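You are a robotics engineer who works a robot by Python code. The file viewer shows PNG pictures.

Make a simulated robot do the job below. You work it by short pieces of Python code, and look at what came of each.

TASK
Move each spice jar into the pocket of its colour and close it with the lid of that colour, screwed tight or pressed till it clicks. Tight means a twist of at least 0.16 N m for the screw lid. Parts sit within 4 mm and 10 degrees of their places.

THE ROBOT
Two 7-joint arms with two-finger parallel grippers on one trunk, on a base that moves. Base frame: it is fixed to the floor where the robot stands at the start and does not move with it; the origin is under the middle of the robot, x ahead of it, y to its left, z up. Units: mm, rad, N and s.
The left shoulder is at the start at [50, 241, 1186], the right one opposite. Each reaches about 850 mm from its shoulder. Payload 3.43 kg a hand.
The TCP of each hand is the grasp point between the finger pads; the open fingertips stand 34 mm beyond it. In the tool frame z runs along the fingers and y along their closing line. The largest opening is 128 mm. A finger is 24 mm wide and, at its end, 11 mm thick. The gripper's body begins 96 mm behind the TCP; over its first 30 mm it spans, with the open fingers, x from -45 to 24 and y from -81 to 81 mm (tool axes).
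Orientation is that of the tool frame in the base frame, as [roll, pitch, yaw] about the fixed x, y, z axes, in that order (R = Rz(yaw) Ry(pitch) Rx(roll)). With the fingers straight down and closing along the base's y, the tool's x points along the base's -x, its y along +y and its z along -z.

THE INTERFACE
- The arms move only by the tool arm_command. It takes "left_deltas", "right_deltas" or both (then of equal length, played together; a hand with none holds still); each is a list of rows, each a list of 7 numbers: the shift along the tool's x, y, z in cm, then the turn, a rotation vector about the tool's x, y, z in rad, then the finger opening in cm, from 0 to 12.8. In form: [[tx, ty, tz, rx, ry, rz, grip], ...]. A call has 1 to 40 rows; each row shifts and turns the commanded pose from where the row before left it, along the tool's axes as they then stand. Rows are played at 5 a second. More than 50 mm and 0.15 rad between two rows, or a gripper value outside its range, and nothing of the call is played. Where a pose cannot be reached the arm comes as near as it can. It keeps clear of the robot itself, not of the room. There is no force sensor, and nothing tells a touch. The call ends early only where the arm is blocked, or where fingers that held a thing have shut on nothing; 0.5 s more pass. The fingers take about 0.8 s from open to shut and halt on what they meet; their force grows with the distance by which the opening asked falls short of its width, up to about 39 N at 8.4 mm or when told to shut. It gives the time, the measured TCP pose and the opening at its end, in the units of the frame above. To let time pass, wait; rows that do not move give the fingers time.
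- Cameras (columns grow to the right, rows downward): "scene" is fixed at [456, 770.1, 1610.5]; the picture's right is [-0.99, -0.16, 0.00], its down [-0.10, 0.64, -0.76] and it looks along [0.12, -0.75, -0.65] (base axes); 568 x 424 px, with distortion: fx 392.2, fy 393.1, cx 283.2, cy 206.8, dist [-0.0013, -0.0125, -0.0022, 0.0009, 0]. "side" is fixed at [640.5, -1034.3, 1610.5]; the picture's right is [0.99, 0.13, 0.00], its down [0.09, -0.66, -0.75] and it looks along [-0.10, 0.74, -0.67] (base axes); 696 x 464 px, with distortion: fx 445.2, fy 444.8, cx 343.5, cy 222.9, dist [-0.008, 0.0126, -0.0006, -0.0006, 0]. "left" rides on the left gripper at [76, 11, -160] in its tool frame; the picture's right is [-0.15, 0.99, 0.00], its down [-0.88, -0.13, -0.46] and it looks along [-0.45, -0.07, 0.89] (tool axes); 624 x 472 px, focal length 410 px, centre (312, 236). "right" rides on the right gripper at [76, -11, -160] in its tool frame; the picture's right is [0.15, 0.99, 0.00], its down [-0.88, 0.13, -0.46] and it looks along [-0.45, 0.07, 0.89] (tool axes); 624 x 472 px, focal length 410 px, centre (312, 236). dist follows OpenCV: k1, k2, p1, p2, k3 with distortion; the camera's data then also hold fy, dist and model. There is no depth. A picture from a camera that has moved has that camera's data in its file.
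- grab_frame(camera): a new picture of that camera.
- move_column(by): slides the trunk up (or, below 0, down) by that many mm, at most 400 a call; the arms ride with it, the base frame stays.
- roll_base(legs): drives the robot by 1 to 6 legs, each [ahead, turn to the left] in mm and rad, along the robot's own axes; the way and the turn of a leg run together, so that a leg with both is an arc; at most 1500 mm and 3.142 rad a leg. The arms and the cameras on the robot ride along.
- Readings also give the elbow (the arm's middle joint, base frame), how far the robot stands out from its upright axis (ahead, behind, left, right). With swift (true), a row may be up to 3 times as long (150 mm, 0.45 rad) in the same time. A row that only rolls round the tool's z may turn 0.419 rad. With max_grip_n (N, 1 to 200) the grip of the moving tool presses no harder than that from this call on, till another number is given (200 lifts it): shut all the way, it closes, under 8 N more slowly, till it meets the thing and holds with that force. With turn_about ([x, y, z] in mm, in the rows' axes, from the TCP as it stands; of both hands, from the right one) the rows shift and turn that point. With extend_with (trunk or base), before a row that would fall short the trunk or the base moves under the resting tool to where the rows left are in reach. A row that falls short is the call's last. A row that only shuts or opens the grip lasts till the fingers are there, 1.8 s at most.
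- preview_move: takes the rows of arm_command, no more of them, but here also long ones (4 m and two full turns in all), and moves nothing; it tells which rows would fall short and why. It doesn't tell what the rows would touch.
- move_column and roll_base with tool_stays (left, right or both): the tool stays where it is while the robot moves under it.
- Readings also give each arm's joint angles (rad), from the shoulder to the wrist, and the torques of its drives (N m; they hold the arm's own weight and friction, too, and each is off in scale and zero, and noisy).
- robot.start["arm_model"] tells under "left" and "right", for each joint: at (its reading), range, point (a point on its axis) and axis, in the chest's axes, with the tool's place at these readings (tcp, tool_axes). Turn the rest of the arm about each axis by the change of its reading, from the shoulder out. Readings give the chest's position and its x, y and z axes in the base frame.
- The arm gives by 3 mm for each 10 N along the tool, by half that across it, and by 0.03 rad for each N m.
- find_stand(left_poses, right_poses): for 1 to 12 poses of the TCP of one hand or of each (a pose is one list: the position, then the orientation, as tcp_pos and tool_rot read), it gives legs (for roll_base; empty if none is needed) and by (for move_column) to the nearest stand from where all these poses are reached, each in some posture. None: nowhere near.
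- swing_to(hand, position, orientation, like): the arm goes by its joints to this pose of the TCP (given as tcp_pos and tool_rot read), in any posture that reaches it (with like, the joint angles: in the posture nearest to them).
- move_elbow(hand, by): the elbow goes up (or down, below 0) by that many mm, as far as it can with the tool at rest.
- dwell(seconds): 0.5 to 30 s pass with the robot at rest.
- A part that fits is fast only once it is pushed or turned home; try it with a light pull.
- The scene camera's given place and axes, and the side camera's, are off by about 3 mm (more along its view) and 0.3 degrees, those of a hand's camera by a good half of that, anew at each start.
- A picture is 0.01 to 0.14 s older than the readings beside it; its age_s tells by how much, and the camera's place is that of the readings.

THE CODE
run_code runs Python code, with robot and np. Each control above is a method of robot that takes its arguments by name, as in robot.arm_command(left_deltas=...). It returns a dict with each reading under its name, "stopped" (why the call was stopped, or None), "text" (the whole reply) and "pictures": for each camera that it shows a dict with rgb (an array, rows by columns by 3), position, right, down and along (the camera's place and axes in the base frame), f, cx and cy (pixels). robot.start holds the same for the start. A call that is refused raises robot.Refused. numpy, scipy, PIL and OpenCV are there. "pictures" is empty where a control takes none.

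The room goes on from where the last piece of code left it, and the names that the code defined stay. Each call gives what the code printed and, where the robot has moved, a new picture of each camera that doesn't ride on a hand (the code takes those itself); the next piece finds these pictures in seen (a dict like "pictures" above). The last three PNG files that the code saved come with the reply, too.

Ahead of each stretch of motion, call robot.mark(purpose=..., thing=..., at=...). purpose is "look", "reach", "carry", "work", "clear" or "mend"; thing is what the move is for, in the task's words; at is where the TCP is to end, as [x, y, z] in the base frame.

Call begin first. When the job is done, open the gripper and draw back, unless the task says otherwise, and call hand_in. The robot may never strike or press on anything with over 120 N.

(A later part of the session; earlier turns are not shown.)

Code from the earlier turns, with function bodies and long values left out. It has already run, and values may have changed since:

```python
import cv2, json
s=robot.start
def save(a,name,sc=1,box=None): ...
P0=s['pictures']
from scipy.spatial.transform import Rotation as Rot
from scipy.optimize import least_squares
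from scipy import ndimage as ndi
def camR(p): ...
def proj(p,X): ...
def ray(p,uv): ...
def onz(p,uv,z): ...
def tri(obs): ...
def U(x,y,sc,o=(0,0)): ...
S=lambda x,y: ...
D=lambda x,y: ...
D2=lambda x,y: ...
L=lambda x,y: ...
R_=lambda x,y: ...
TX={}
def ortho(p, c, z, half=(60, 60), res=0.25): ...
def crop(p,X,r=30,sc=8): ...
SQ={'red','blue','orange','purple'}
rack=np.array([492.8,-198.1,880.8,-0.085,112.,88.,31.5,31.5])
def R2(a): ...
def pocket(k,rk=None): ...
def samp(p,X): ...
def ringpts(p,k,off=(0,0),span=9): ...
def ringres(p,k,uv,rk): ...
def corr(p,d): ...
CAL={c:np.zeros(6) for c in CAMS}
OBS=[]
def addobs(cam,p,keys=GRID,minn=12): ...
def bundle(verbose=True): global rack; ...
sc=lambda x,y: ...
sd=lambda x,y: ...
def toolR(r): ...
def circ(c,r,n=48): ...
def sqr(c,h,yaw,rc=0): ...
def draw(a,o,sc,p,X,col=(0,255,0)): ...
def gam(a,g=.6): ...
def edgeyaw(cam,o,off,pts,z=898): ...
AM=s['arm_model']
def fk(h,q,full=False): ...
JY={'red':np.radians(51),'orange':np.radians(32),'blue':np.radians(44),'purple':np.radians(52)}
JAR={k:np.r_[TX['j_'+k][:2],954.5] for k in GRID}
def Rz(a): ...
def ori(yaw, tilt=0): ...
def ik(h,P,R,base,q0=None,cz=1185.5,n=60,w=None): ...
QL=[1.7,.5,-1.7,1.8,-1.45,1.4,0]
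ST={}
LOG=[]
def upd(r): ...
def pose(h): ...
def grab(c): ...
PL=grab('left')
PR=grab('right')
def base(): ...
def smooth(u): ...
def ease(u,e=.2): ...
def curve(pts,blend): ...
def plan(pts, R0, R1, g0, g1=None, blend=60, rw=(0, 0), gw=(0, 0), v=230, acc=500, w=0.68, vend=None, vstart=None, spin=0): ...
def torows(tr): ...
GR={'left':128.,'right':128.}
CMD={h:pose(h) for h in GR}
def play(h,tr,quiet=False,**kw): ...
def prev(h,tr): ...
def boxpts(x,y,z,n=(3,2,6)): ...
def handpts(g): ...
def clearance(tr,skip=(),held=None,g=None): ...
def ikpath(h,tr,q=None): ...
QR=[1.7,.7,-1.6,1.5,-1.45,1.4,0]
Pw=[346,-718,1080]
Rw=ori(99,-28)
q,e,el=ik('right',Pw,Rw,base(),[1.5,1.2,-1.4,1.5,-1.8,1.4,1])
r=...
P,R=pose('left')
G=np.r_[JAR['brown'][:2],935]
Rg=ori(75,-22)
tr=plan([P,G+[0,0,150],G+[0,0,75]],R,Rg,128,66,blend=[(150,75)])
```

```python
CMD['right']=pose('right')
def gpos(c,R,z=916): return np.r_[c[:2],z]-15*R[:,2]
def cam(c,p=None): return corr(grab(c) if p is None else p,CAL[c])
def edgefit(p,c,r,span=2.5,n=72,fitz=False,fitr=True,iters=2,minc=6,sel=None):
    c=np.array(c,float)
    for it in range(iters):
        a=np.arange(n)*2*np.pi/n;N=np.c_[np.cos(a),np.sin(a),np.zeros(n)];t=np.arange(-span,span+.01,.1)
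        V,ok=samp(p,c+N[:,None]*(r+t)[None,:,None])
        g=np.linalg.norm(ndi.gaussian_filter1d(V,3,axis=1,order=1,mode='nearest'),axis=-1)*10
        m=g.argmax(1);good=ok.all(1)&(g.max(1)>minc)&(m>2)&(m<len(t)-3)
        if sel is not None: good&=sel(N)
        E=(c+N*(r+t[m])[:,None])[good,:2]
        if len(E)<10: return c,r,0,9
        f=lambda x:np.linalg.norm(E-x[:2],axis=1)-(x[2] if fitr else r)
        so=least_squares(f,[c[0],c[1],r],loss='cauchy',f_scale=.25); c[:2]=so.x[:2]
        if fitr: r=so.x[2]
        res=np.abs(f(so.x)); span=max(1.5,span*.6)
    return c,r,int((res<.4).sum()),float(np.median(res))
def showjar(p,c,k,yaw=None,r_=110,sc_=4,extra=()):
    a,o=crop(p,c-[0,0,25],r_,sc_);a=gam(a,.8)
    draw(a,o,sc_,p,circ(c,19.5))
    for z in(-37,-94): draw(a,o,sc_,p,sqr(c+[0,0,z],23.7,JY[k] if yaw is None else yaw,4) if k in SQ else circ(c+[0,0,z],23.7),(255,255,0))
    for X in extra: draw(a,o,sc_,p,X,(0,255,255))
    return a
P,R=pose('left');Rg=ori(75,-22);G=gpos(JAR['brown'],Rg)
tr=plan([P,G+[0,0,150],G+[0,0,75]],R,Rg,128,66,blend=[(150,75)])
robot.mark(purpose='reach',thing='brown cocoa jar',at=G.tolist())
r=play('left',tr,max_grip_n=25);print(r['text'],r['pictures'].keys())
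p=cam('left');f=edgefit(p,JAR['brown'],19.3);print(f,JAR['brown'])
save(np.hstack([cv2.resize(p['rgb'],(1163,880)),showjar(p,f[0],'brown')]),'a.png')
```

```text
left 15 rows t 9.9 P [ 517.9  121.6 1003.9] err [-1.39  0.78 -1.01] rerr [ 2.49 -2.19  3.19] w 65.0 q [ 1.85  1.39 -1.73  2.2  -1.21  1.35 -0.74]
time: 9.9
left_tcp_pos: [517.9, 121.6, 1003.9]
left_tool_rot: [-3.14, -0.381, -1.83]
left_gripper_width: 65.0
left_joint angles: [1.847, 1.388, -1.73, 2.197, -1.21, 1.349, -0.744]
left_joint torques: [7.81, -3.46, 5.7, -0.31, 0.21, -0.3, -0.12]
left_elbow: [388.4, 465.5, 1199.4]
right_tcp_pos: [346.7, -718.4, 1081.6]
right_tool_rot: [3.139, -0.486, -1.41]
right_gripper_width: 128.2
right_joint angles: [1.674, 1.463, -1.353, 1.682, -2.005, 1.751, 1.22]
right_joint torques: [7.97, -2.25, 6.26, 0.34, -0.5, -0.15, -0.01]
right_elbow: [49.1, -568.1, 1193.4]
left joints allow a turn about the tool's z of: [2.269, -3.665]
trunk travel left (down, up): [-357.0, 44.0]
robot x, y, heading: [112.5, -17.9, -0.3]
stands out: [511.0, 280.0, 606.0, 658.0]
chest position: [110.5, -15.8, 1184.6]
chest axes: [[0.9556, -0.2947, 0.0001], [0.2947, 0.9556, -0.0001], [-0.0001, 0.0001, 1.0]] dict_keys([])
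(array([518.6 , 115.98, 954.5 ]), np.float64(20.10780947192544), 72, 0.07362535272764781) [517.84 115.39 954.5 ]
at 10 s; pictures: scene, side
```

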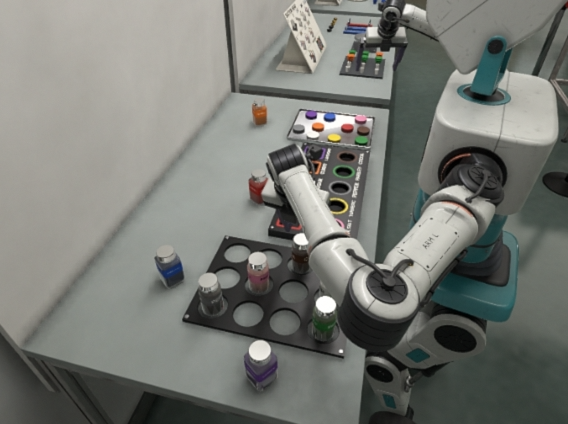

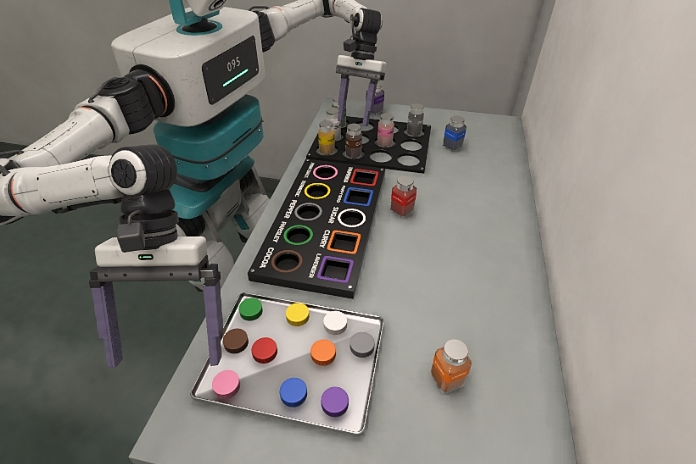

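View /workdir/runs/start0/a.png

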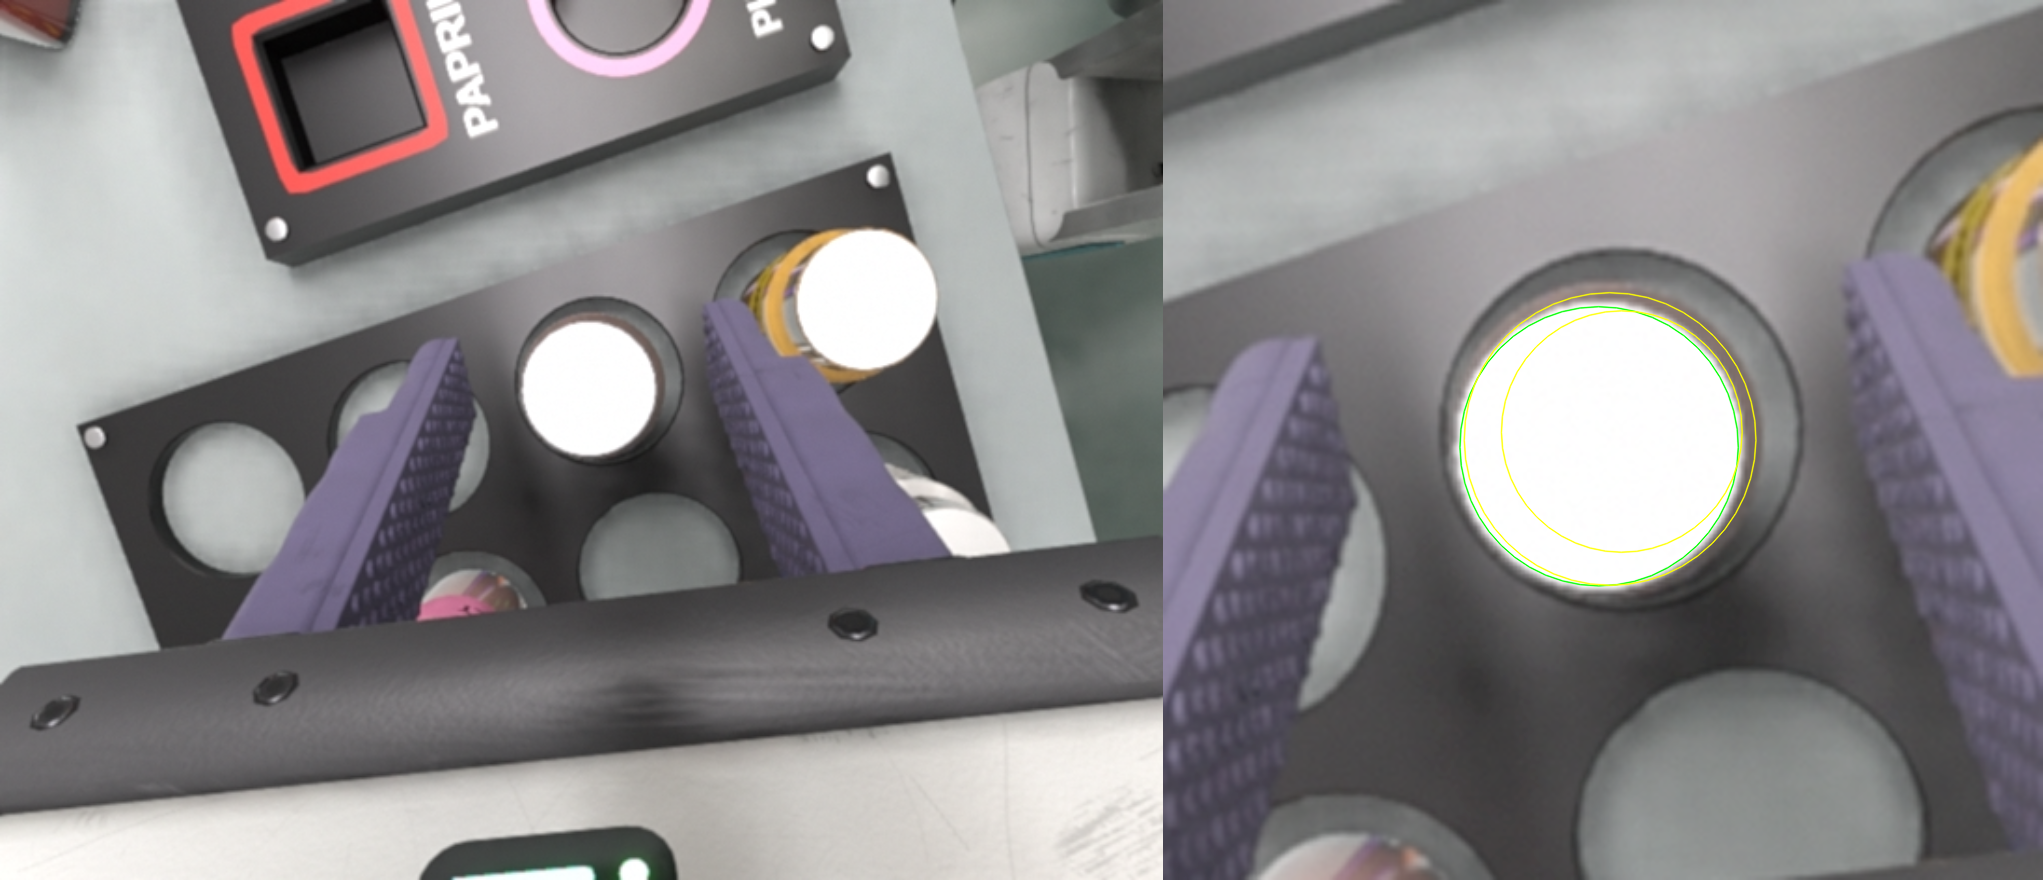

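```python
JAR['brown'][:2]=f[0][:2]
print('yellow',edgefit(p,JAR['yellow'],20),JAR['yellow'])
praw=grab('left');print(addobs('left',praw))
def grip(h,g,**kw):
    r=upd(robot.arm_command(**{h+'_deltas':[[0,0,0,0,0,0,g/10]]},**kw));GR[h]=g
    print('grip',r[h+'_gripper_width'],'t',r['time'],pose(h)[0]);return r
P,R=pose('left');G=gpos(JAR['brown'],Rg)
tr=plan([P,G],R,Rg,66);print(clearance(tr,skip=['brown']))
tr.append((G,Rg,0.))
r=play('left',tr)
p=cam('left');f=edgefit(p,JAR['brown'],20);print(f,JAR['brown'])
save(p['rgb'],'a.png',2)
```

```text
yellow (array([433.76, 123.02, 954.5 ]), np.float64(20.06414963282486), 72, 0.10603081337577791) [434.04 123.54 954.5 ]
{'red': 16}
(np.float64(9.8), 'yellow', 2)
left 5 rows t 12.4 P [520.2 119.9 930.5] err [ 0.15 -1.5   0.59] rerr [-2.3   3.11 -3.38] w 47.1 q [ 1.74  1.38 -1.89  2.19 -1.35  1.15 -0.81]
(array([519.38, 115.32, 954.5 ]), np.float64(20.060139433448033), 72, 0.017364636192473526) [518.6  115.98 954.5 ]
at 12 s; pictures: scene, side, a.png
```

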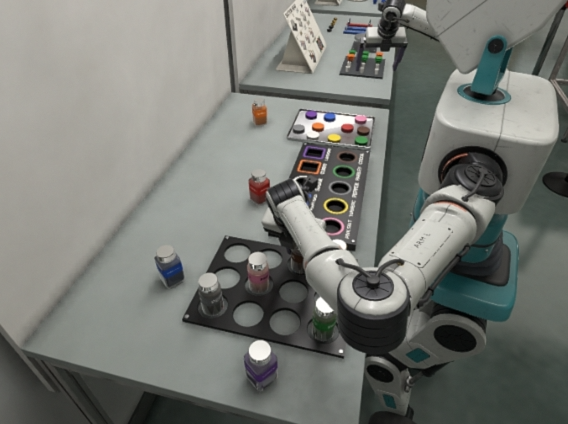

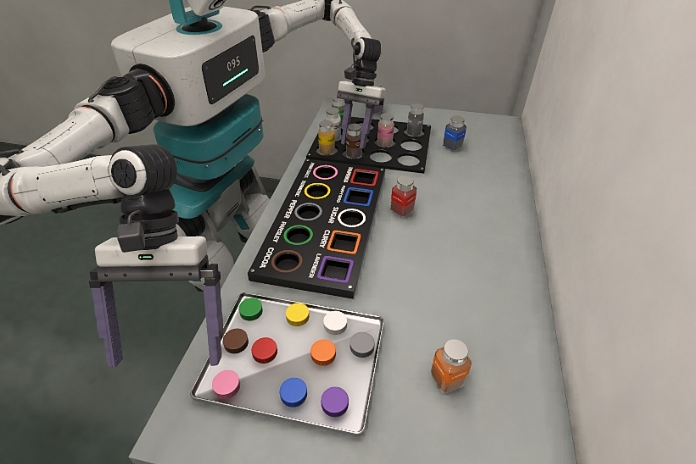

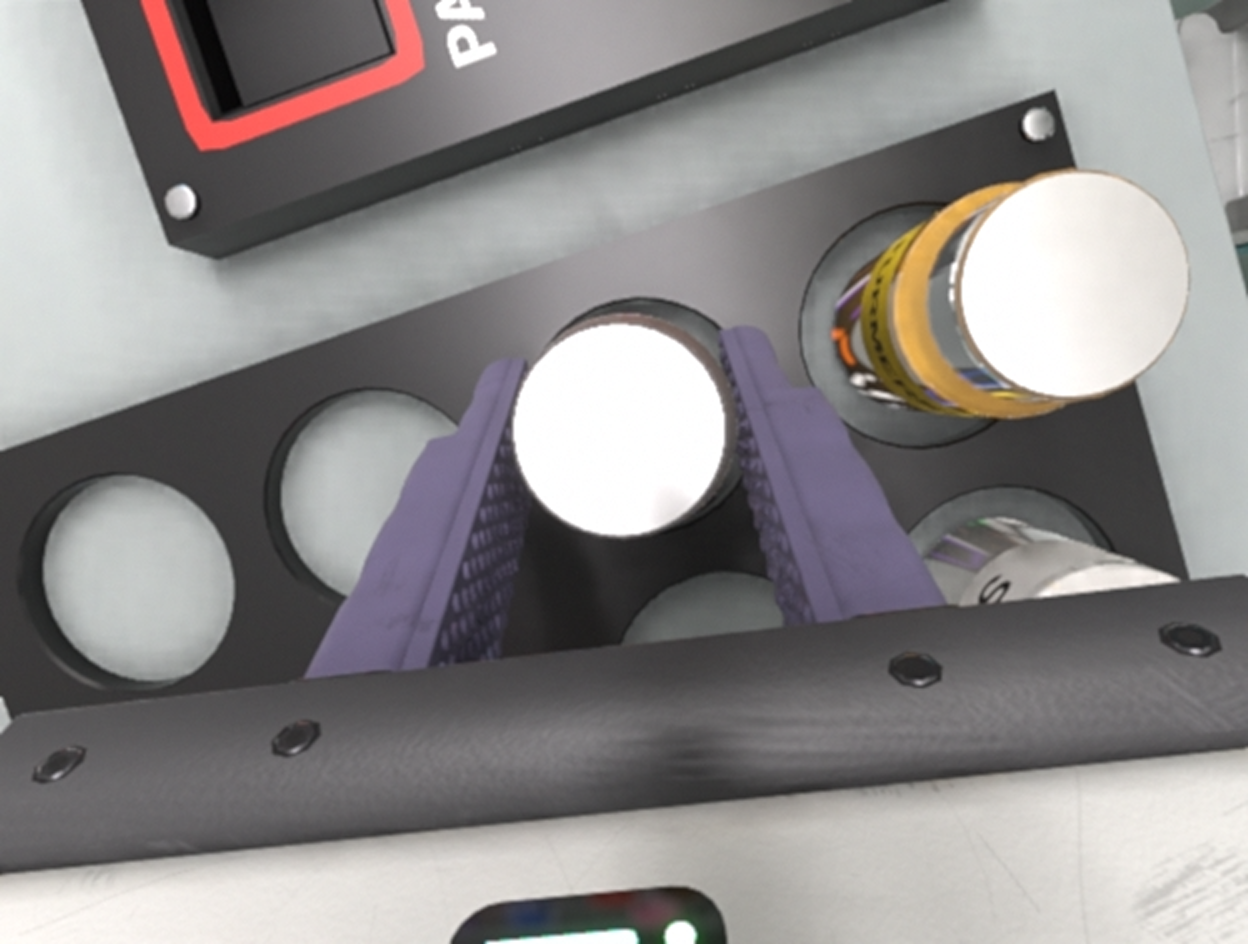

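```python
def sync(h,a=.5):
    P,R=pose(h);Pc,Rc=CMD[h]
    CMD[h]=(Pc+a*(P-Pc),Rot.from_rotvec(a*Rot.from_matrix(R@Rc.T).as_rotvec()).as_matrix()@Rc)
sync('left',.8)
HELD={}
def hold(h,k,c):
    P,R=pose(h)
    pts=np.vstack([sqr(c+[0,0,z],24,JY[k],3) if k in SQ else circ(c+[0,0,z],24,16) for z in(-94,-60,-25)])
    HELD[h]=dict(k=k,top=R.T@(c-P),R=R,pts=(pts-P)@R,yaw=JY.get(k,0))
def toolyaw(R): return np.degrees(np.arctan2(R[1,1],R[0,1]))-90
def placepose(h,yaw):
    H=HELD[h];k=H['k'];d=np.radians((yaw-toolyaw(H['R'])+180)%360-180)
    if k in SQ: d+=(rack[3]-(H['yaw']+d)+np.pi/4)%(np.pi/2)-np.pi/4
    Rp=Rz(d)@H['R']; return np.r_[pocket(k)[:2],954.5]-Rp@H['top'],Rp
def carryplan(h,yaw,lift,via=(),b0=(45,90),b1=(90,40),lift1=None):
    P,R=CMD[h];Pp,Rp=placepose(h,yaw);HELD[h]['pyaw']=yaw
    tr=plan([P,P+[0,0,lift],*via,Pp+[0,0,lift1 or lift],Pp+[0,0,31]],R,Rp,0,blend=[b0]+[120]*len(via)+[b1],rw=(25,10))
    print('plan',len(tr),clearance(tr,skip=[HELD[h]['k']],held=HELD[h]['pts'],g=48),ikpath(h,tr)[1:],prev(h,tr))
    return tr
def overpocket(h,fn='a.png'):
    H=HELD[h];k=H['k'];P,R=pose(h);raw=grab(h);p=cam(h,raw)
    c=P+R@H['top'];f=edgefit(p,c,20)
    print('jar in hand moved',f[0]-c,f[1:])
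    n=addobs(h,raw);o=OBS[-1]['o']
    if o:
        so=least_squares(lambda x:np.concatenate([ringres(p,kk,uv,rack+np.r_[x,0,0,0,0,0,0]) for kk,uv in o.items()]),[0,0],loss='cauchy',f_scale=.5)
        print('rack seen at',so.x,n)
    bot=f[0]+R@H['R'].T@[0,0,-94];print('bottom - pocket',bot-pocket(k))
    a=cv2.resize(p['rgb'],None,fx=1.5,fy=1.5,interpolation=cv2.INTER_CUBIC);save(a,fn)
    return np.linalg.norm((bot-pocket(k))[:2])<3 and np.linalg.norm(f[0]-c)<1
hold('left','brown',f[0])
tr=carryplan('left',82,70)
robot.mark(purpose='carry',thing='brown cocoa jar',at=placepose('left',82)[0].tolist())
play('left',tr);print(overpocket('left'))
```

```text
plan 16 (np.float64(19.4), 'yellow', 1) (array([1.13, 0.15, 0.68, 0.29, 1.37, 0.75, 2.2 ]), np.float64(0.0)) every row is in reach
left 15 rows t 15.8 P [ 421.6 -365.   961.1] err [-1.85 -0.5  -0.4 ] rerr [-3.1  -0.5  -0.18] w 47.1 q [ 1.72 -0.27 -1.76  1.25 -1.39  1.02  0.08]
jar in hand moved [ 0.63 -0.15  0.  ] (np.float64(20.16108517313629), 72, 0.01904205939903747)
rack seen at [ 0.85 -0.71] {'purple': 27}
bottom - pocket [-1.18 -0.87  8.19]
True
at 16 s; pictures: scene, side, a.png
```

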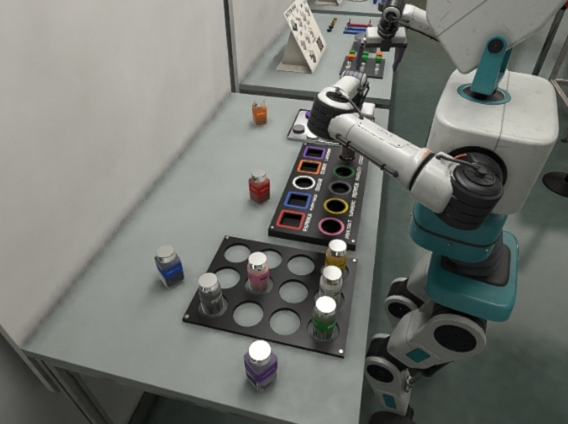

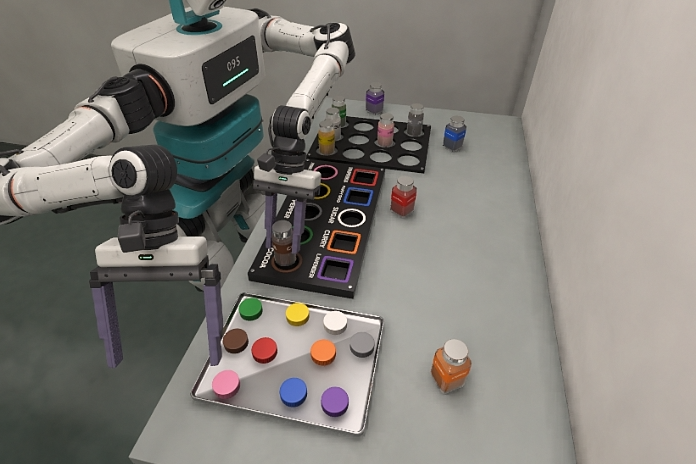

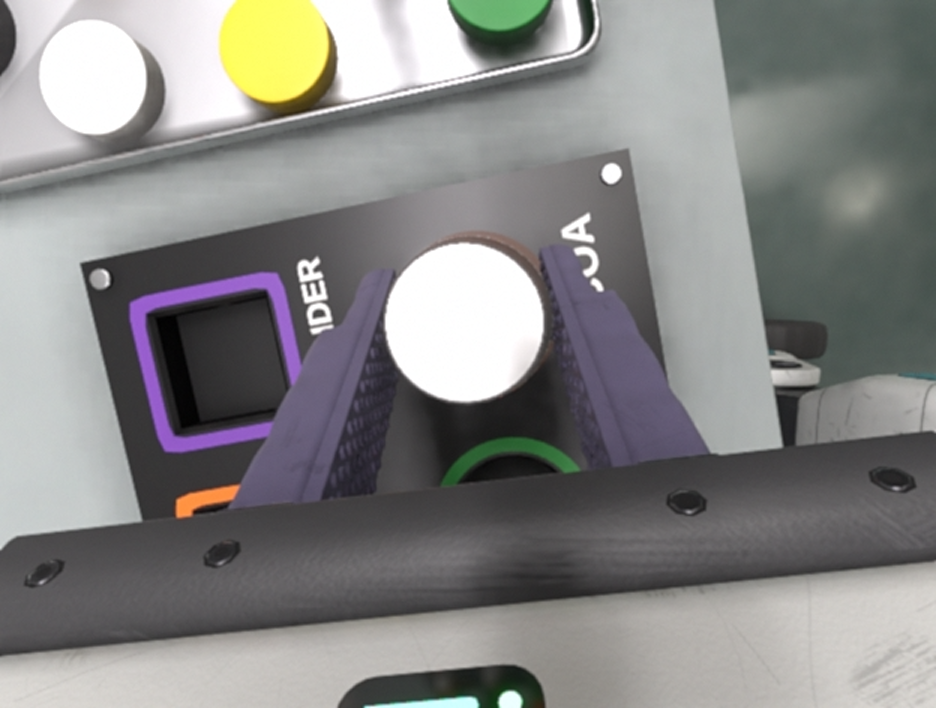

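```python
r=robot.grab_frame(camera='left');print(r['text']);print(r.keys())
print(CMD['left'][0]);bundle()
```

```text
taken
dict_keys(['stopped', 'text', 'taken', 'pictures'])
[ 423.45 -364.5   961.5 ]
rack [ 494.44 -198.94  883.18   -0.09  112.     87.99   31.48   31.56] yaw -0.08666422128810922 sd [0.25 0.25 0.45 0.   0.02 0.02 0.03 0.03]
scene [-1.38 -0.64 -0.35  1.1  -1.15  0.92] sd [1.52 1.44 1.9  1.27 1.31 1.63]
side [-1.07  0.59 -0.91  1.34  1.82  1.61] sd [1.31 1.21 1.29 1.07 1.17 1.19]
left [-1.16  0.   -2.65 -3.61 -1.39 -0.44] sd [0.31 0.31 0.42 1.16 1.11 0.93]
right [-0.12 -1.58  5.38  1.03 -0.69 -2.46] sd [0.29 0.3  0.41 1.16 1.1  0.96]
left [ 0.06  0.18 -0.13 -1.52 -0.19  0.26] 0.05775666860243396
right [ 0.09  0.08  0.11 -0.45  0.45 -0.87] 0.05311631837362958
left [-0.28 -0.01 -0.2   0.08 -1.7  -0.38] 0.05713550316821557
right [-0.13  0.09  0.06 -0.07 -0.77  0.09] 0.06661597370120632
left [ 0.14  0.09  0.08 -0.61  0.76  0.27] 0.06659712071723616
left [ 0.04  0.05  0.22 -0.15  0.71 -0.02] 0.1312024798544099
at 16 s; pictures: none, as the robot has not moved
```

```python
HE={}
for h in('left','right'):
    Rt=toolR(s[h+'_tool_rot']);t=np.array(s[h+'_tcp_pos'])
    HE[h]=(Rt.T@(P0[h]['position']-t),camR(P0[h])@Rt);print(HE[h][0],np.round(HE[h][1],4).tolist())
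def posecam(h,raw):
    R=camR(raw).T@HE[h][1]; return raw['position']-R@HE[h][0],R
for i in range(2):
    raw=grab('left');Pc,Rc=posecam('left',raw);P,R=pose('left');print(Pc,Pc-P,1000*Rot.from_matrix(Rc@R.T).as_rotvec(),raw['age_s'])
for o in OBS[4:]: print(o['cam'],posecam(o['cam'],o['p'])[0])
```

```text
[  74.57   11.54 -158.62] [[-0.1474, 0.9891, -0.0006], [-0.8802, -0.1315, -0.4561], [-0.4512, -0.0667, 0.89]]
[  75.3   -10.85 -158.95] [[0.1455, 0.9894, 0.0015], [-0.8795, 0.13, -0.4578], [-0.4532, 0.0653, 0.889]]
[ 422.2  -365.53  962.91] [ 0.6  -0.53  1.81] [0.32 1.05 0.12] 0.04
[ 422.2  -365.53  962.91] [ 0.6  -0.53  1.81] [0.32 1.05 0.12] 0.04
left [ 405.86  -97.12 1160.87]
right [ 317.32 -405.3  1107.71]
left [ 518.57  120.94 1006.33]
left [ 422.2  -365.53  962.91]
at 16 s; pictures: none, as the robot has not moved
```

```python
HE['left']=(np.array([75.6,11.1,-159.8]),HE['left'][1]);HE['right']=(np.array([75.6,-11.1,-159.8]),HE['right'][1])
Mm=np.array([[-1,1,-1],[1,-1,1],[1,-1,1]]);A=(HE['left'][1]+HE['right'][1]*Mm)/2
Uu,_,Vt=np.linalg.svd(A);A=Uu@Vt;HE['left']=(HE['left'][0],A);HE['right']=(HE['right'][0],A*Mm)
HES={'left':[],'right':[]};RAW={};FP={}
def pose_read(h): return np.array(ST[h+'_tcp_pos'],float),toolR(ST[h+'_tool_rot'])
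def look(h):
    raw=grab(h);RAW[h]=raw;P,R=pose_read(h);HES[h].append((R.T@(raw['position']-P),camR(raw)@R))
    Pc,Rc=posecam(h,raw);FP[h]=(ST['time'],(P+Pc)/2,Rot.from_matrix([R,Rc]).mean().as_matrix())
def pose(h):
    if h not in FP or FP[h][0]!=ST['time']: look(h)
    return FP[h][1].copy(),FP[h][2].copy()
def handpic(h):
    P,R=pose(h);raw=dict(RAW[h]);raw['position']=P+R@HE[h][0];raw['right'],raw['down'],raw['along']=HE[h][1]@R.T
    return raw
def cam(c,p=None): return corr((handpic(c) if c in HE else grab(c)) if p is None else p,CAL[c])
def overpocket(h,fn='a.png'):
    H=HELD[h];k=H['k'];P,R=pose(h);raw=handpic(h);p=cam(h,raw)
    c=P+R@H['top'];f=edgefit(p,c,20)
    print('jar in hand moved',f[0]-c,np.round(f[1:],2))
    n=addobs(h,raw);o=OBS[-1]['o'];x=np.zeros(2)
    if o:
        x=least_squares(lambda x:np.concatenate([ringres(p,kk,uv,rack+np.r_[x,0,0,0,0,0,0]) for kk,uv in o.items()]),[0,0],loss='cauchy',f_scale=.5).x
        print('rack seen at',x,n)
    else: OBS.pop()
    bot=f[0]+R@H['R'].T@[0,0,-94];H['off']=bot-pocket(k)-np.r_[.5*np.clip(x,-1.5,1.5),0];print('bottom - pocket',H['off'])
    save(p['rgb'],fn,1.3)
    return np.linalg.norm(H['off'][:2])<3.5 and np.linalg.norm(f[0]-c)<1.2
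def insert(h):
    H=HELD[h];P,R=CMD[h];Pm,Rm=pose(h);Pp,Rp=placepose(h,H['pyaw'])
    d=np.r_[-H['off'][:2],Pp[2]+2.0-Pm[2]]
    tr=[(P,R,0)]+[(P+d*[a,a,b],R,0) for a,b in((.9,.17),(1,.5),(1,.83),(1,1))]
    play(h,tr);Pm,Rm=pose(h);c=Pm+Rm@H['top'];p=cam(h);f=edgefit(p,c,20)
    print('top',f[0],'vs pocket',f[0]-pocket(H['k']),'slip',f[0]-c,np.round(f[1:],2),'torq',ST[h+'_joint torques'])
    return abs(c[2]-956.5)<2 and np.linalg.norm((f[0]-pocket(H['k']))[:2])<2.5 and np.linalg.norm(f[0]-c)<1.5
OBS.pop();print(overpocket('left'),ST['left_joint torques']);print(insert('left'))
save(crop(cam('side'),pocket('brown')+[0,0,30],50,8)[0],'a.png')
```

```text
jar in hand moved [0.28 0.04 0.  ] [20.08 72.    0.01]
rack seen at [ 0.13 -0.02] {'purple': 27}
bottom - pocket [-1.67 -0.51  8.1 ]
True [14.68, 0.64, 7.32, -0.79, -0.09, -0.75, -0.1]
left 4 rows t 16.8 P [ 426.01 -364.64  935.02] err [ 0.88 -0.65  2.29] rerr [-5.48 -2.03 -0.37] w 47.1 q [ 1.67 -0.27 -1.8   1.24 -1.43  0.98  0.08]
top [ 426.02 -369.15  959.05] vs pocket [ 2.6   0.27 75.86] slip [ 0.3  -0.01  0.  ] [20.14 72.    0.  ] torq [13.03, 0.7, 4.64, 0.06, 0.14, -0.01, -0.14]
False
at 17 s; pictures: scene, side, a.png
```

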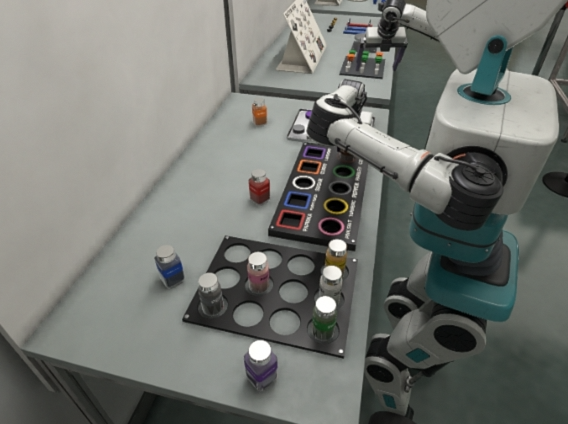

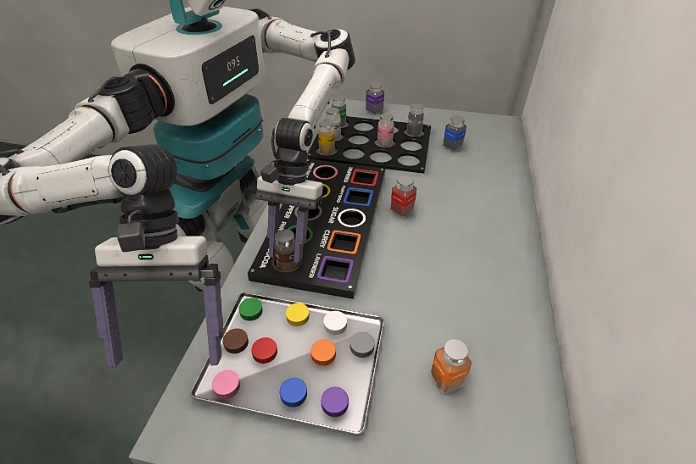

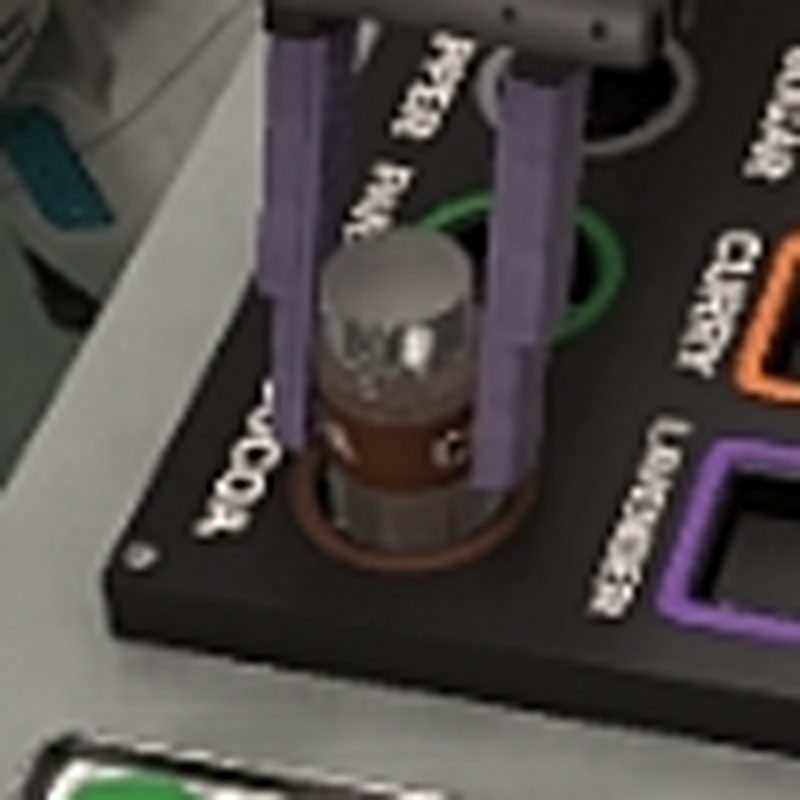

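```python
ZP=958.5
NAME={'brown':'brown cocoa','purple':'purple lavender','green':'green parsley','white':'white sugar','grey':'grey pepper','blue':'blue poppy seed','yellow':'yellow turmeric','pink':'pink salt','red':'red paprika','orange':'orange curry'}
def release(h,up=80,g=64):
    k=HELD[h]['k'];P,R=CMD[h];JAR[k]=np.r_[pocket(k)[:2],ZP]
    if k in SQ: JY[k]=rack[3]
    tr=[(P,R,0)]+plan([P,P+[0,0,up]],R,R,g,acc=900)
    robot.mark(purpose='clear',thing=NAME[k]+' jar',at=tr[-1][0].tolist())
    play(h,tr);f=edgefit(cam(h),JAR[k],20,span=4);print('left at',f[0]-pocket(k),np.round(f[1:],2))
    if f[2]>40: JAR[k][:2]=f[0][:2]
    if not addobs(h,handpic(h)): OBS.pop()
def reachplan(h,k,yaw,tilt,stop=0,g=68,top=95,via=()):
    P,R=CMD[h];Rg=ori(yaw,tilt);G=gpos(JAR[k],Rg)
    mid=(P+G)/2;mid[2]=max(P[2],G[2]+top)+12
    tr=plan([P,*(via or [mid]),G+[0,0,top],G+[0,0,stop]],R,Rg,GR[h],g,blend=[200]*max(1,len(via))+[(80,35)],rw=(0,max(0,65-stop)),gw=(0,max(0,70-stop)))
    print('plan',len(tr),clearance(tr),ikpath(h,tr)[1:],prev(h,tr))
    robot.mark(purpose='reach',thing=NAME[k]+' jar',at=G.tolist())
    return tr
release('left')
for t in(-22,-24,-26): print(t,[ik('left',gpos(pocket('purple'),ori(85,t))+[0,0,z],ori(85,t),base(),QL)[:2] for z in(0,110)])
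```

```text
left 5 rows t 18.6 P [ 425.24 -362.83 1012.83] err [0.12 1.16 0.09] rerr [-1.77 -1.69 -0.05] w 64.3 q [ 1.81 -0.25 -1.69  1.24 -1.32  1.09  0.06]
left at [ 1.98  0.89 75.32] [20.08 72.    0.02]
-22 [(array([ 1.49, -0.3 , -1.58,  0.8 , -1.53,  1.16, -0.28]), np.float64(5.592694105213919e-11)), (array([ 1.73, -0.31, -1.56,  0.77, -1.33,  1.28, -0.28]), np.float64(9.9429592019565e-11))]
-24 [(array([ 1.49, -0.26, -1.58,  0.86, -1.54,  1.12, -0.26]), np.float64(1.8877108024305424e-11)), (array([ 1.72, -0.27, -1.56,  0.83, -1.34,  1.24, -0.26]), np.float64(2.6612465430646955e-11))]
-26 [(array([ 1.48, -0.23, -1.58,  0.91, -1.54,  1.08, -0.24]), np.float64(7.46279622347507e-12)), (array([ 1.71, -0.24, -1.55,  0.89, -1.35,  1.2 , -0.24]), np.float64(8.77991641760444e-12))]
at 19 s; pictures: scene, side
```

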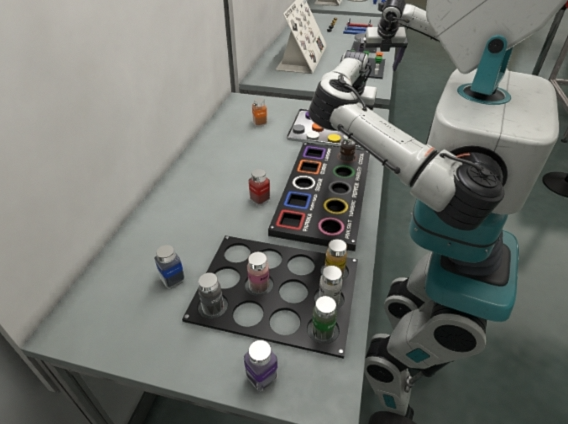

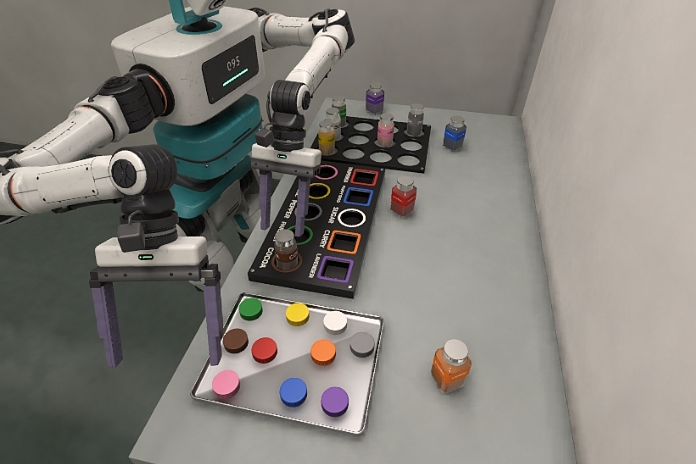

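```python
tr=reachplan('left','purple',142,-23,stop=72,g=72)
assert clearance(tr)[0]>8
play('left',tr)
p=cam('left');f=edgefit(p,JAR['purple'],20,span=4);print(f,JAR['purple'])
save(np.hstack([cv2.resize(p['rgb'],(1058,800)),showjar(p,f[0],'purple',r_=80,sc_=5)]),'a.png')
```

```text
plan 21 (np.float64(15.2), 'purple', 19) (array([0.93, 0.15, 0.81, 0.04, 1.38, 0.48, 2.49]), np.float64(0.0)) every row is in reach
left 20 rows t 23.0 P [ 555.72  411.32 1001.52] err [ 0.42  1.72 -0.28] rerr [-0.74 -2.68 -6.61] w 70.1 q [ 2.17  2.09 -1.78  1.97 -1.54  1.61 -0.45]
(array([559.25, 410.  , 954.5 ]), np.float64(19.925946645003904), 71, 0.039654080522863566) [559.92 405.99 954.5 ]
at 23 s; pictures: scene, side, a.png
```

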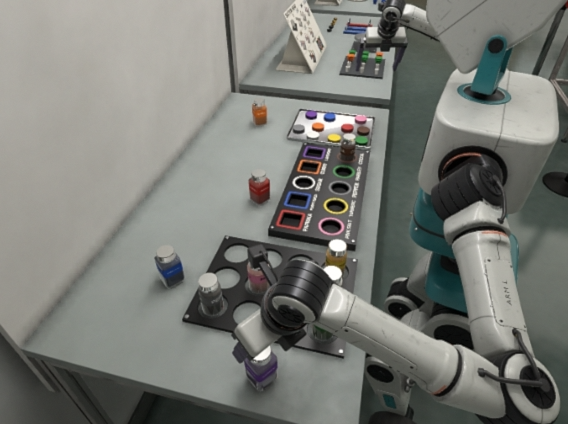

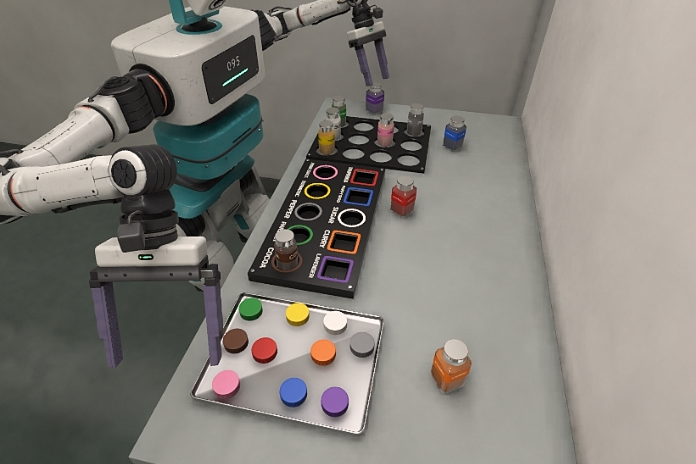

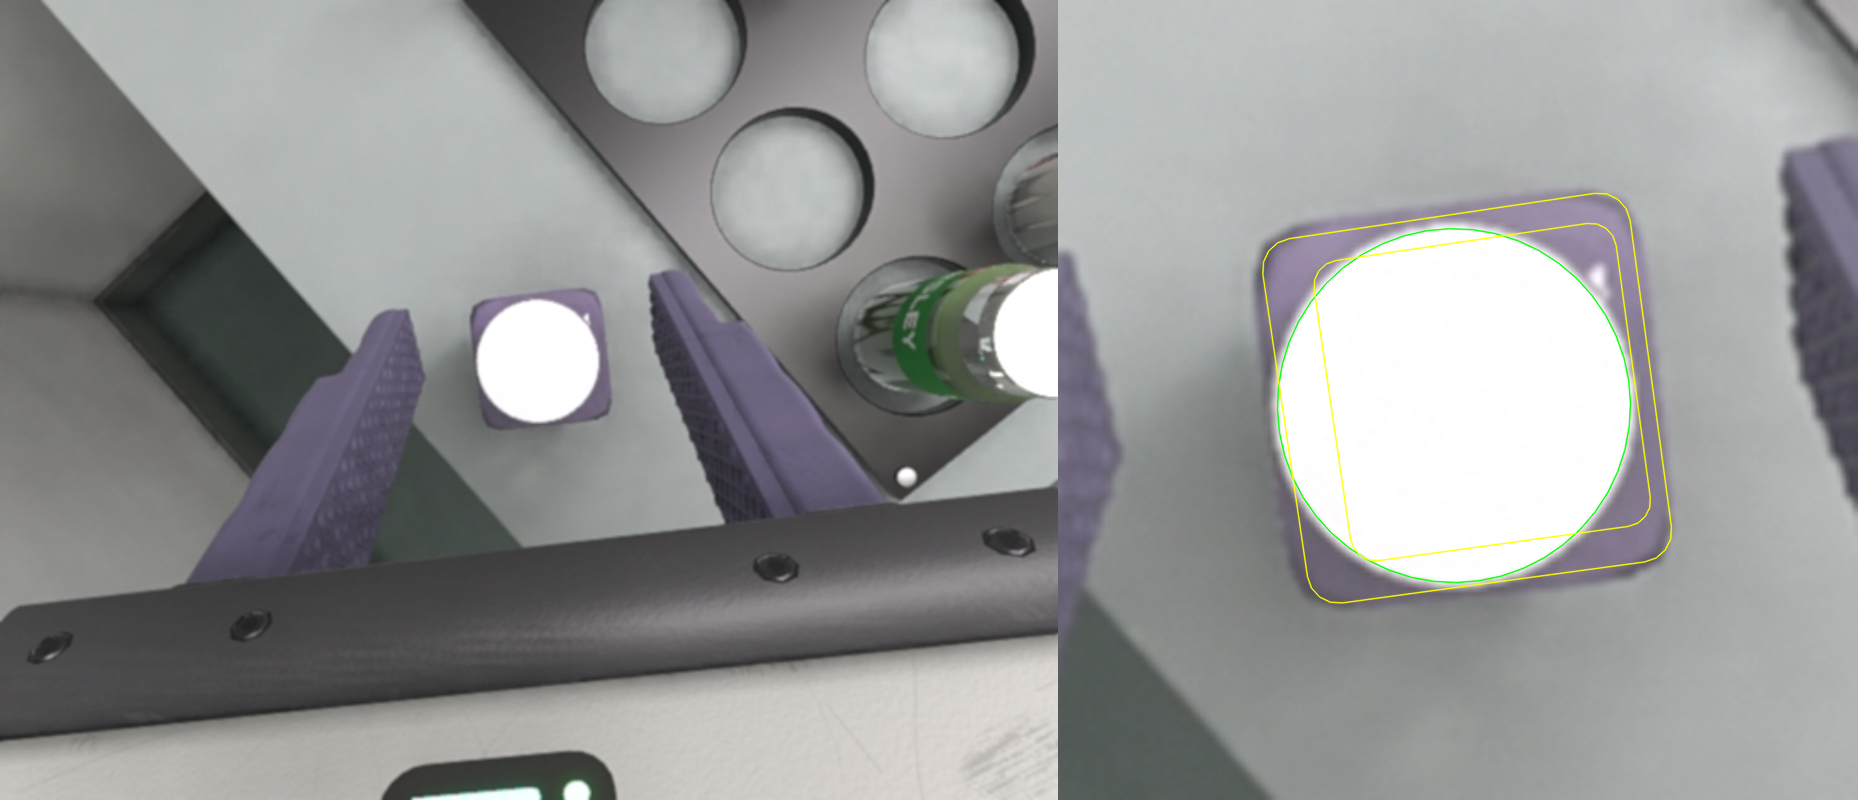

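```python
print('screw',onz(p,U(906,476,1058/624),870),TX['ts2'])
def sqfit(p,c,yaw,h=24,dz=-25,span=3):
    x=np.r_[c[:2],yaw,h]
    for it in range(2):
        B=[];N=[]
        for q in range(4):
            Rq=R2(x[2]+q*np.pi/2)
            for t in np.r_[np.linspace(-18,-11,6),np.linspace(11,18,6)]: B.append(Rq@[x[3],t]);N.append(Rq@[1,0])
        B=np.array(B);N=np.array(N);t=np.arange(-span,span+.01,.1)
        XY=x[:2]+B[:,None]+N[:,None]*t[None,:,None]
        X=np.concatenate([XY,np.full(XY.shape[:2]+(1,),c[2]+dz)],-1)
        V,ok=samp(p,X)
        g=np.linalg.norm(ndi.gaussian_filter1d(V,3,axis=1,order=1,mode='nearest'),axis=-1)
        top=onz(p,proj(p,X),c[2]);g[np.linalg.norm(top[...,:2]-c[:2],axis=-1)<21.3]=0
        m=g.argmax(1);E=XY[np.arange(len(m)),m]
        ff=lambda x:np.abs((E-x[:2])@R2(x[2])).max(1)-x[3]
        x=least_squares(ff,x,loss='cauchy',f_scale=.25).x;span=1.5
    return x[:2],np.degrees(x[2]),x[3],np.median(np.abs(ff(x)))
q=sqfit(p,f[0],JY['purple']);print(q)
assert abs(q[1]-52)<4 and q[3]<.3
JAR['purple'][:2]=f[0][:2];JY['purple']=np.radians(q[1])
def takejar(h,k,yaw,tilt,tr=None):
    Rg=ori(yaw,tilt);G=gpos(JAR[k],Rg)
    if tr is None:
        sync(h,.3);P,R=CMD[h];tr=plan([P,G+[0,0,35],G],R,Rg,GR[h],rw=(0,20),acc=700)
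    print(clearance(tr,skip=[k]));tr=tr+[(G,Rg,0.)]
    play(h,tr);p=cam(h);f=edgefit(p,JAR[k],20,span=4);print('top',f[0]-JAR[k],np.round(f[1:],2))
    if k in SQ: print(sqfit(p,f[0],JY[k]),toolyaw(pose(h)[1]));JY[k]=np.radians(toolyaw(pose(h)[1]))
    hold(h,k,f[0]);print('in hand',HELD[h]['top']);sync(h,.3);save(p['rgb'],'b.png')
    return 45<ST[h+'_gripper_width']<49.5 and f[2]>50
print(takejar('left','purple',q[1]+90,-23))
tr=carryplan('left',85,125,b0=(50,130),b1=(130,45),lift1=110)
```

```text
screw [409.32 337.91 870.  ] [408.25 337.55 869.35]
(array([559.33, 409.96]), np.float64(50.524267872087954), np.float64(23.958000905616), np.float64(0.12696457850814014))
(np.float64(86.0), 'green', 2)
left 5 rows t 25.7 P [555.31 414.84 929.82] err [0.58 1.12 0.01] rerr [-1.65 -1.    2.37] w 47.9 q [ 2.14  2.15 -1.97  1.95 -1.61  1.42 -0.55]
top [1.17 1.42 0.  ] [20.03 72.    0.01]
(array([560.33, 411.22]), np.float64(50.277086939365894), np.float64(24.19771465065574), np.float64(0.1334701067492432)) -219.34013196704092
in hand [ 15.32  -0.58 -20.3 ]
True
plan 24 (np.float64(24.8), 'pink', 8) (array([0.87, 0.12, 0.61, 0.2 , 1.27, 0.4 , 2.45]), np.float64(0.0)) every row is in reach
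at 26 s; pictures: scene, side, b.png
```

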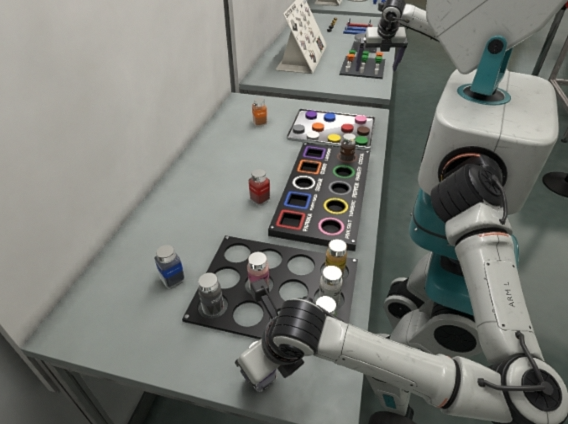

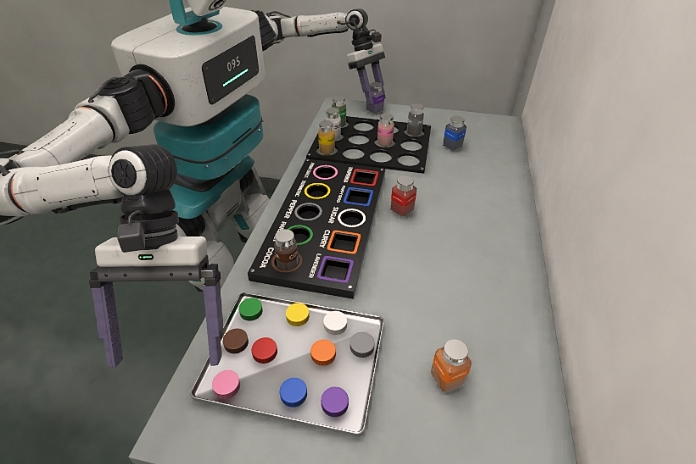

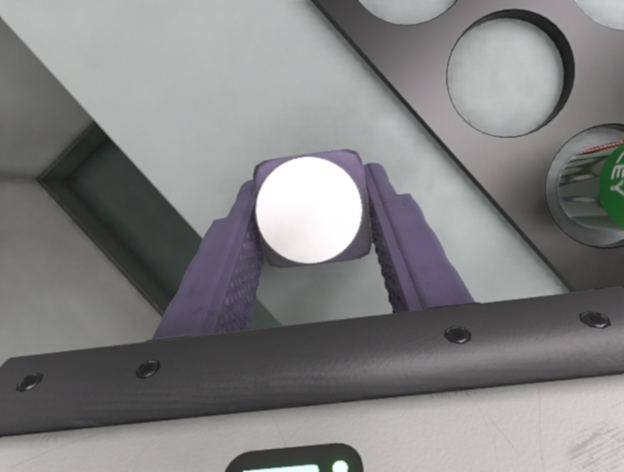

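```python
def insert(h):
    H=HELD[h];P,R=CMD[h];Pm,Rm=pose(h);Pp,Rp=placepose(h,H['pyaw'])
    d=np.r_[-.5*H['off'][:2],Pp[2]+3.5-(Pm[2]+P[2])/2]
    tr=[(P,R,0)]+[(P+d*[a,a,b],R,0) for a,b in((.9,.2),(1,.55),(1,.88),(1,1))]
    play(h,tr);Pm,Rm=pose(h);c=Pm+Rm@H['top'];p=cam(h);f=edgefit(p,c,20)
    print('top',f[0],'vs pocket',f[0]-pocket(H['k']),'slip',f[0]-c,np.round(f[1:],2))
    return abs(c[2]-ZP)<2 and np.linalg.norm((f[0]-pocket(H['k']))[:2])<3.2 and np.linalg.norm(f[0]-c)<1.5
def docarry(h,tr):
    H=HELD[h]
    robot.mark(purpose='carry',thing=NAME[H['k']]+' jar',at=(placepose(h,H['pyaw'])[0]+[0,0,4]).tolist())
    r=play(h,tr)
    if r['stopped'] or not overpocket(h): return False
    return insert(h)
ok=docarry('left',tr);print(ok)
if ok:
    release('left');print(sqfit(cam('left'),JAR['purple'],JY['purple']))
    save(cam('left')['rgb'],'b.png')
    tr=reachplan('left','green',78,-16,stop=0)
```

```text
left 23 rows t 30.8 P [ 535.62 -372.88  960.96] err [0.68 0.09 0.14] rerr [ 2.04  1.59 -1.02] w 47.9 q [ 1.64 -0.29 -1.73  0.83 -1.29  1.09 -0.29]
jar in hand moved [ 0.   -0.01  0.  ] [20.03 72.    0.01]
bottom - pocket [0.57 0.22 8.45]
left 4 rows t 31.7 P [ 535.01 -373.64  933.92] err [ 0.35 -0.56  0.67] rerr [ 2.25  1.11 -0.65] w 47.9 q [ 1.59 -0.3  -1.76  0.82 -1.31  1.06 -0.29]
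top [ 535.08 -379.87  958.59] vs pocket [ 0.08 -0.75 75.4 ] slip [-0.01 -0.03  0.  ] [20.09 70.    0.02]
True
left 5 rows t 33.5 P [ 535.57 -372.55 1012.38] err [ 0.91  0.52 -0.87] rerr [ 0.25 -0.9  -0.37] w 63.7 q [ 1.72 -0.29 -1.67  0.82 -1.25  1.18 -0.28]
left at [-0.14 -0.85 75.32] [19.95 70.    0.  ]
(array([ 534.77, -379.76]), np.float64(-4.828326585790218), np.float64(24.114827096429117), np.float64(0.14546666337073155))
plan 20 (np.float64(8.9), 'green', 16) (array([1.03, 0.12, 0.82, 0.12, 1.46, 0.31, 1.79]), np.float64(0.0)) every row is in reach
at 34 s; pictures: scene, side, a.png, b.png
```

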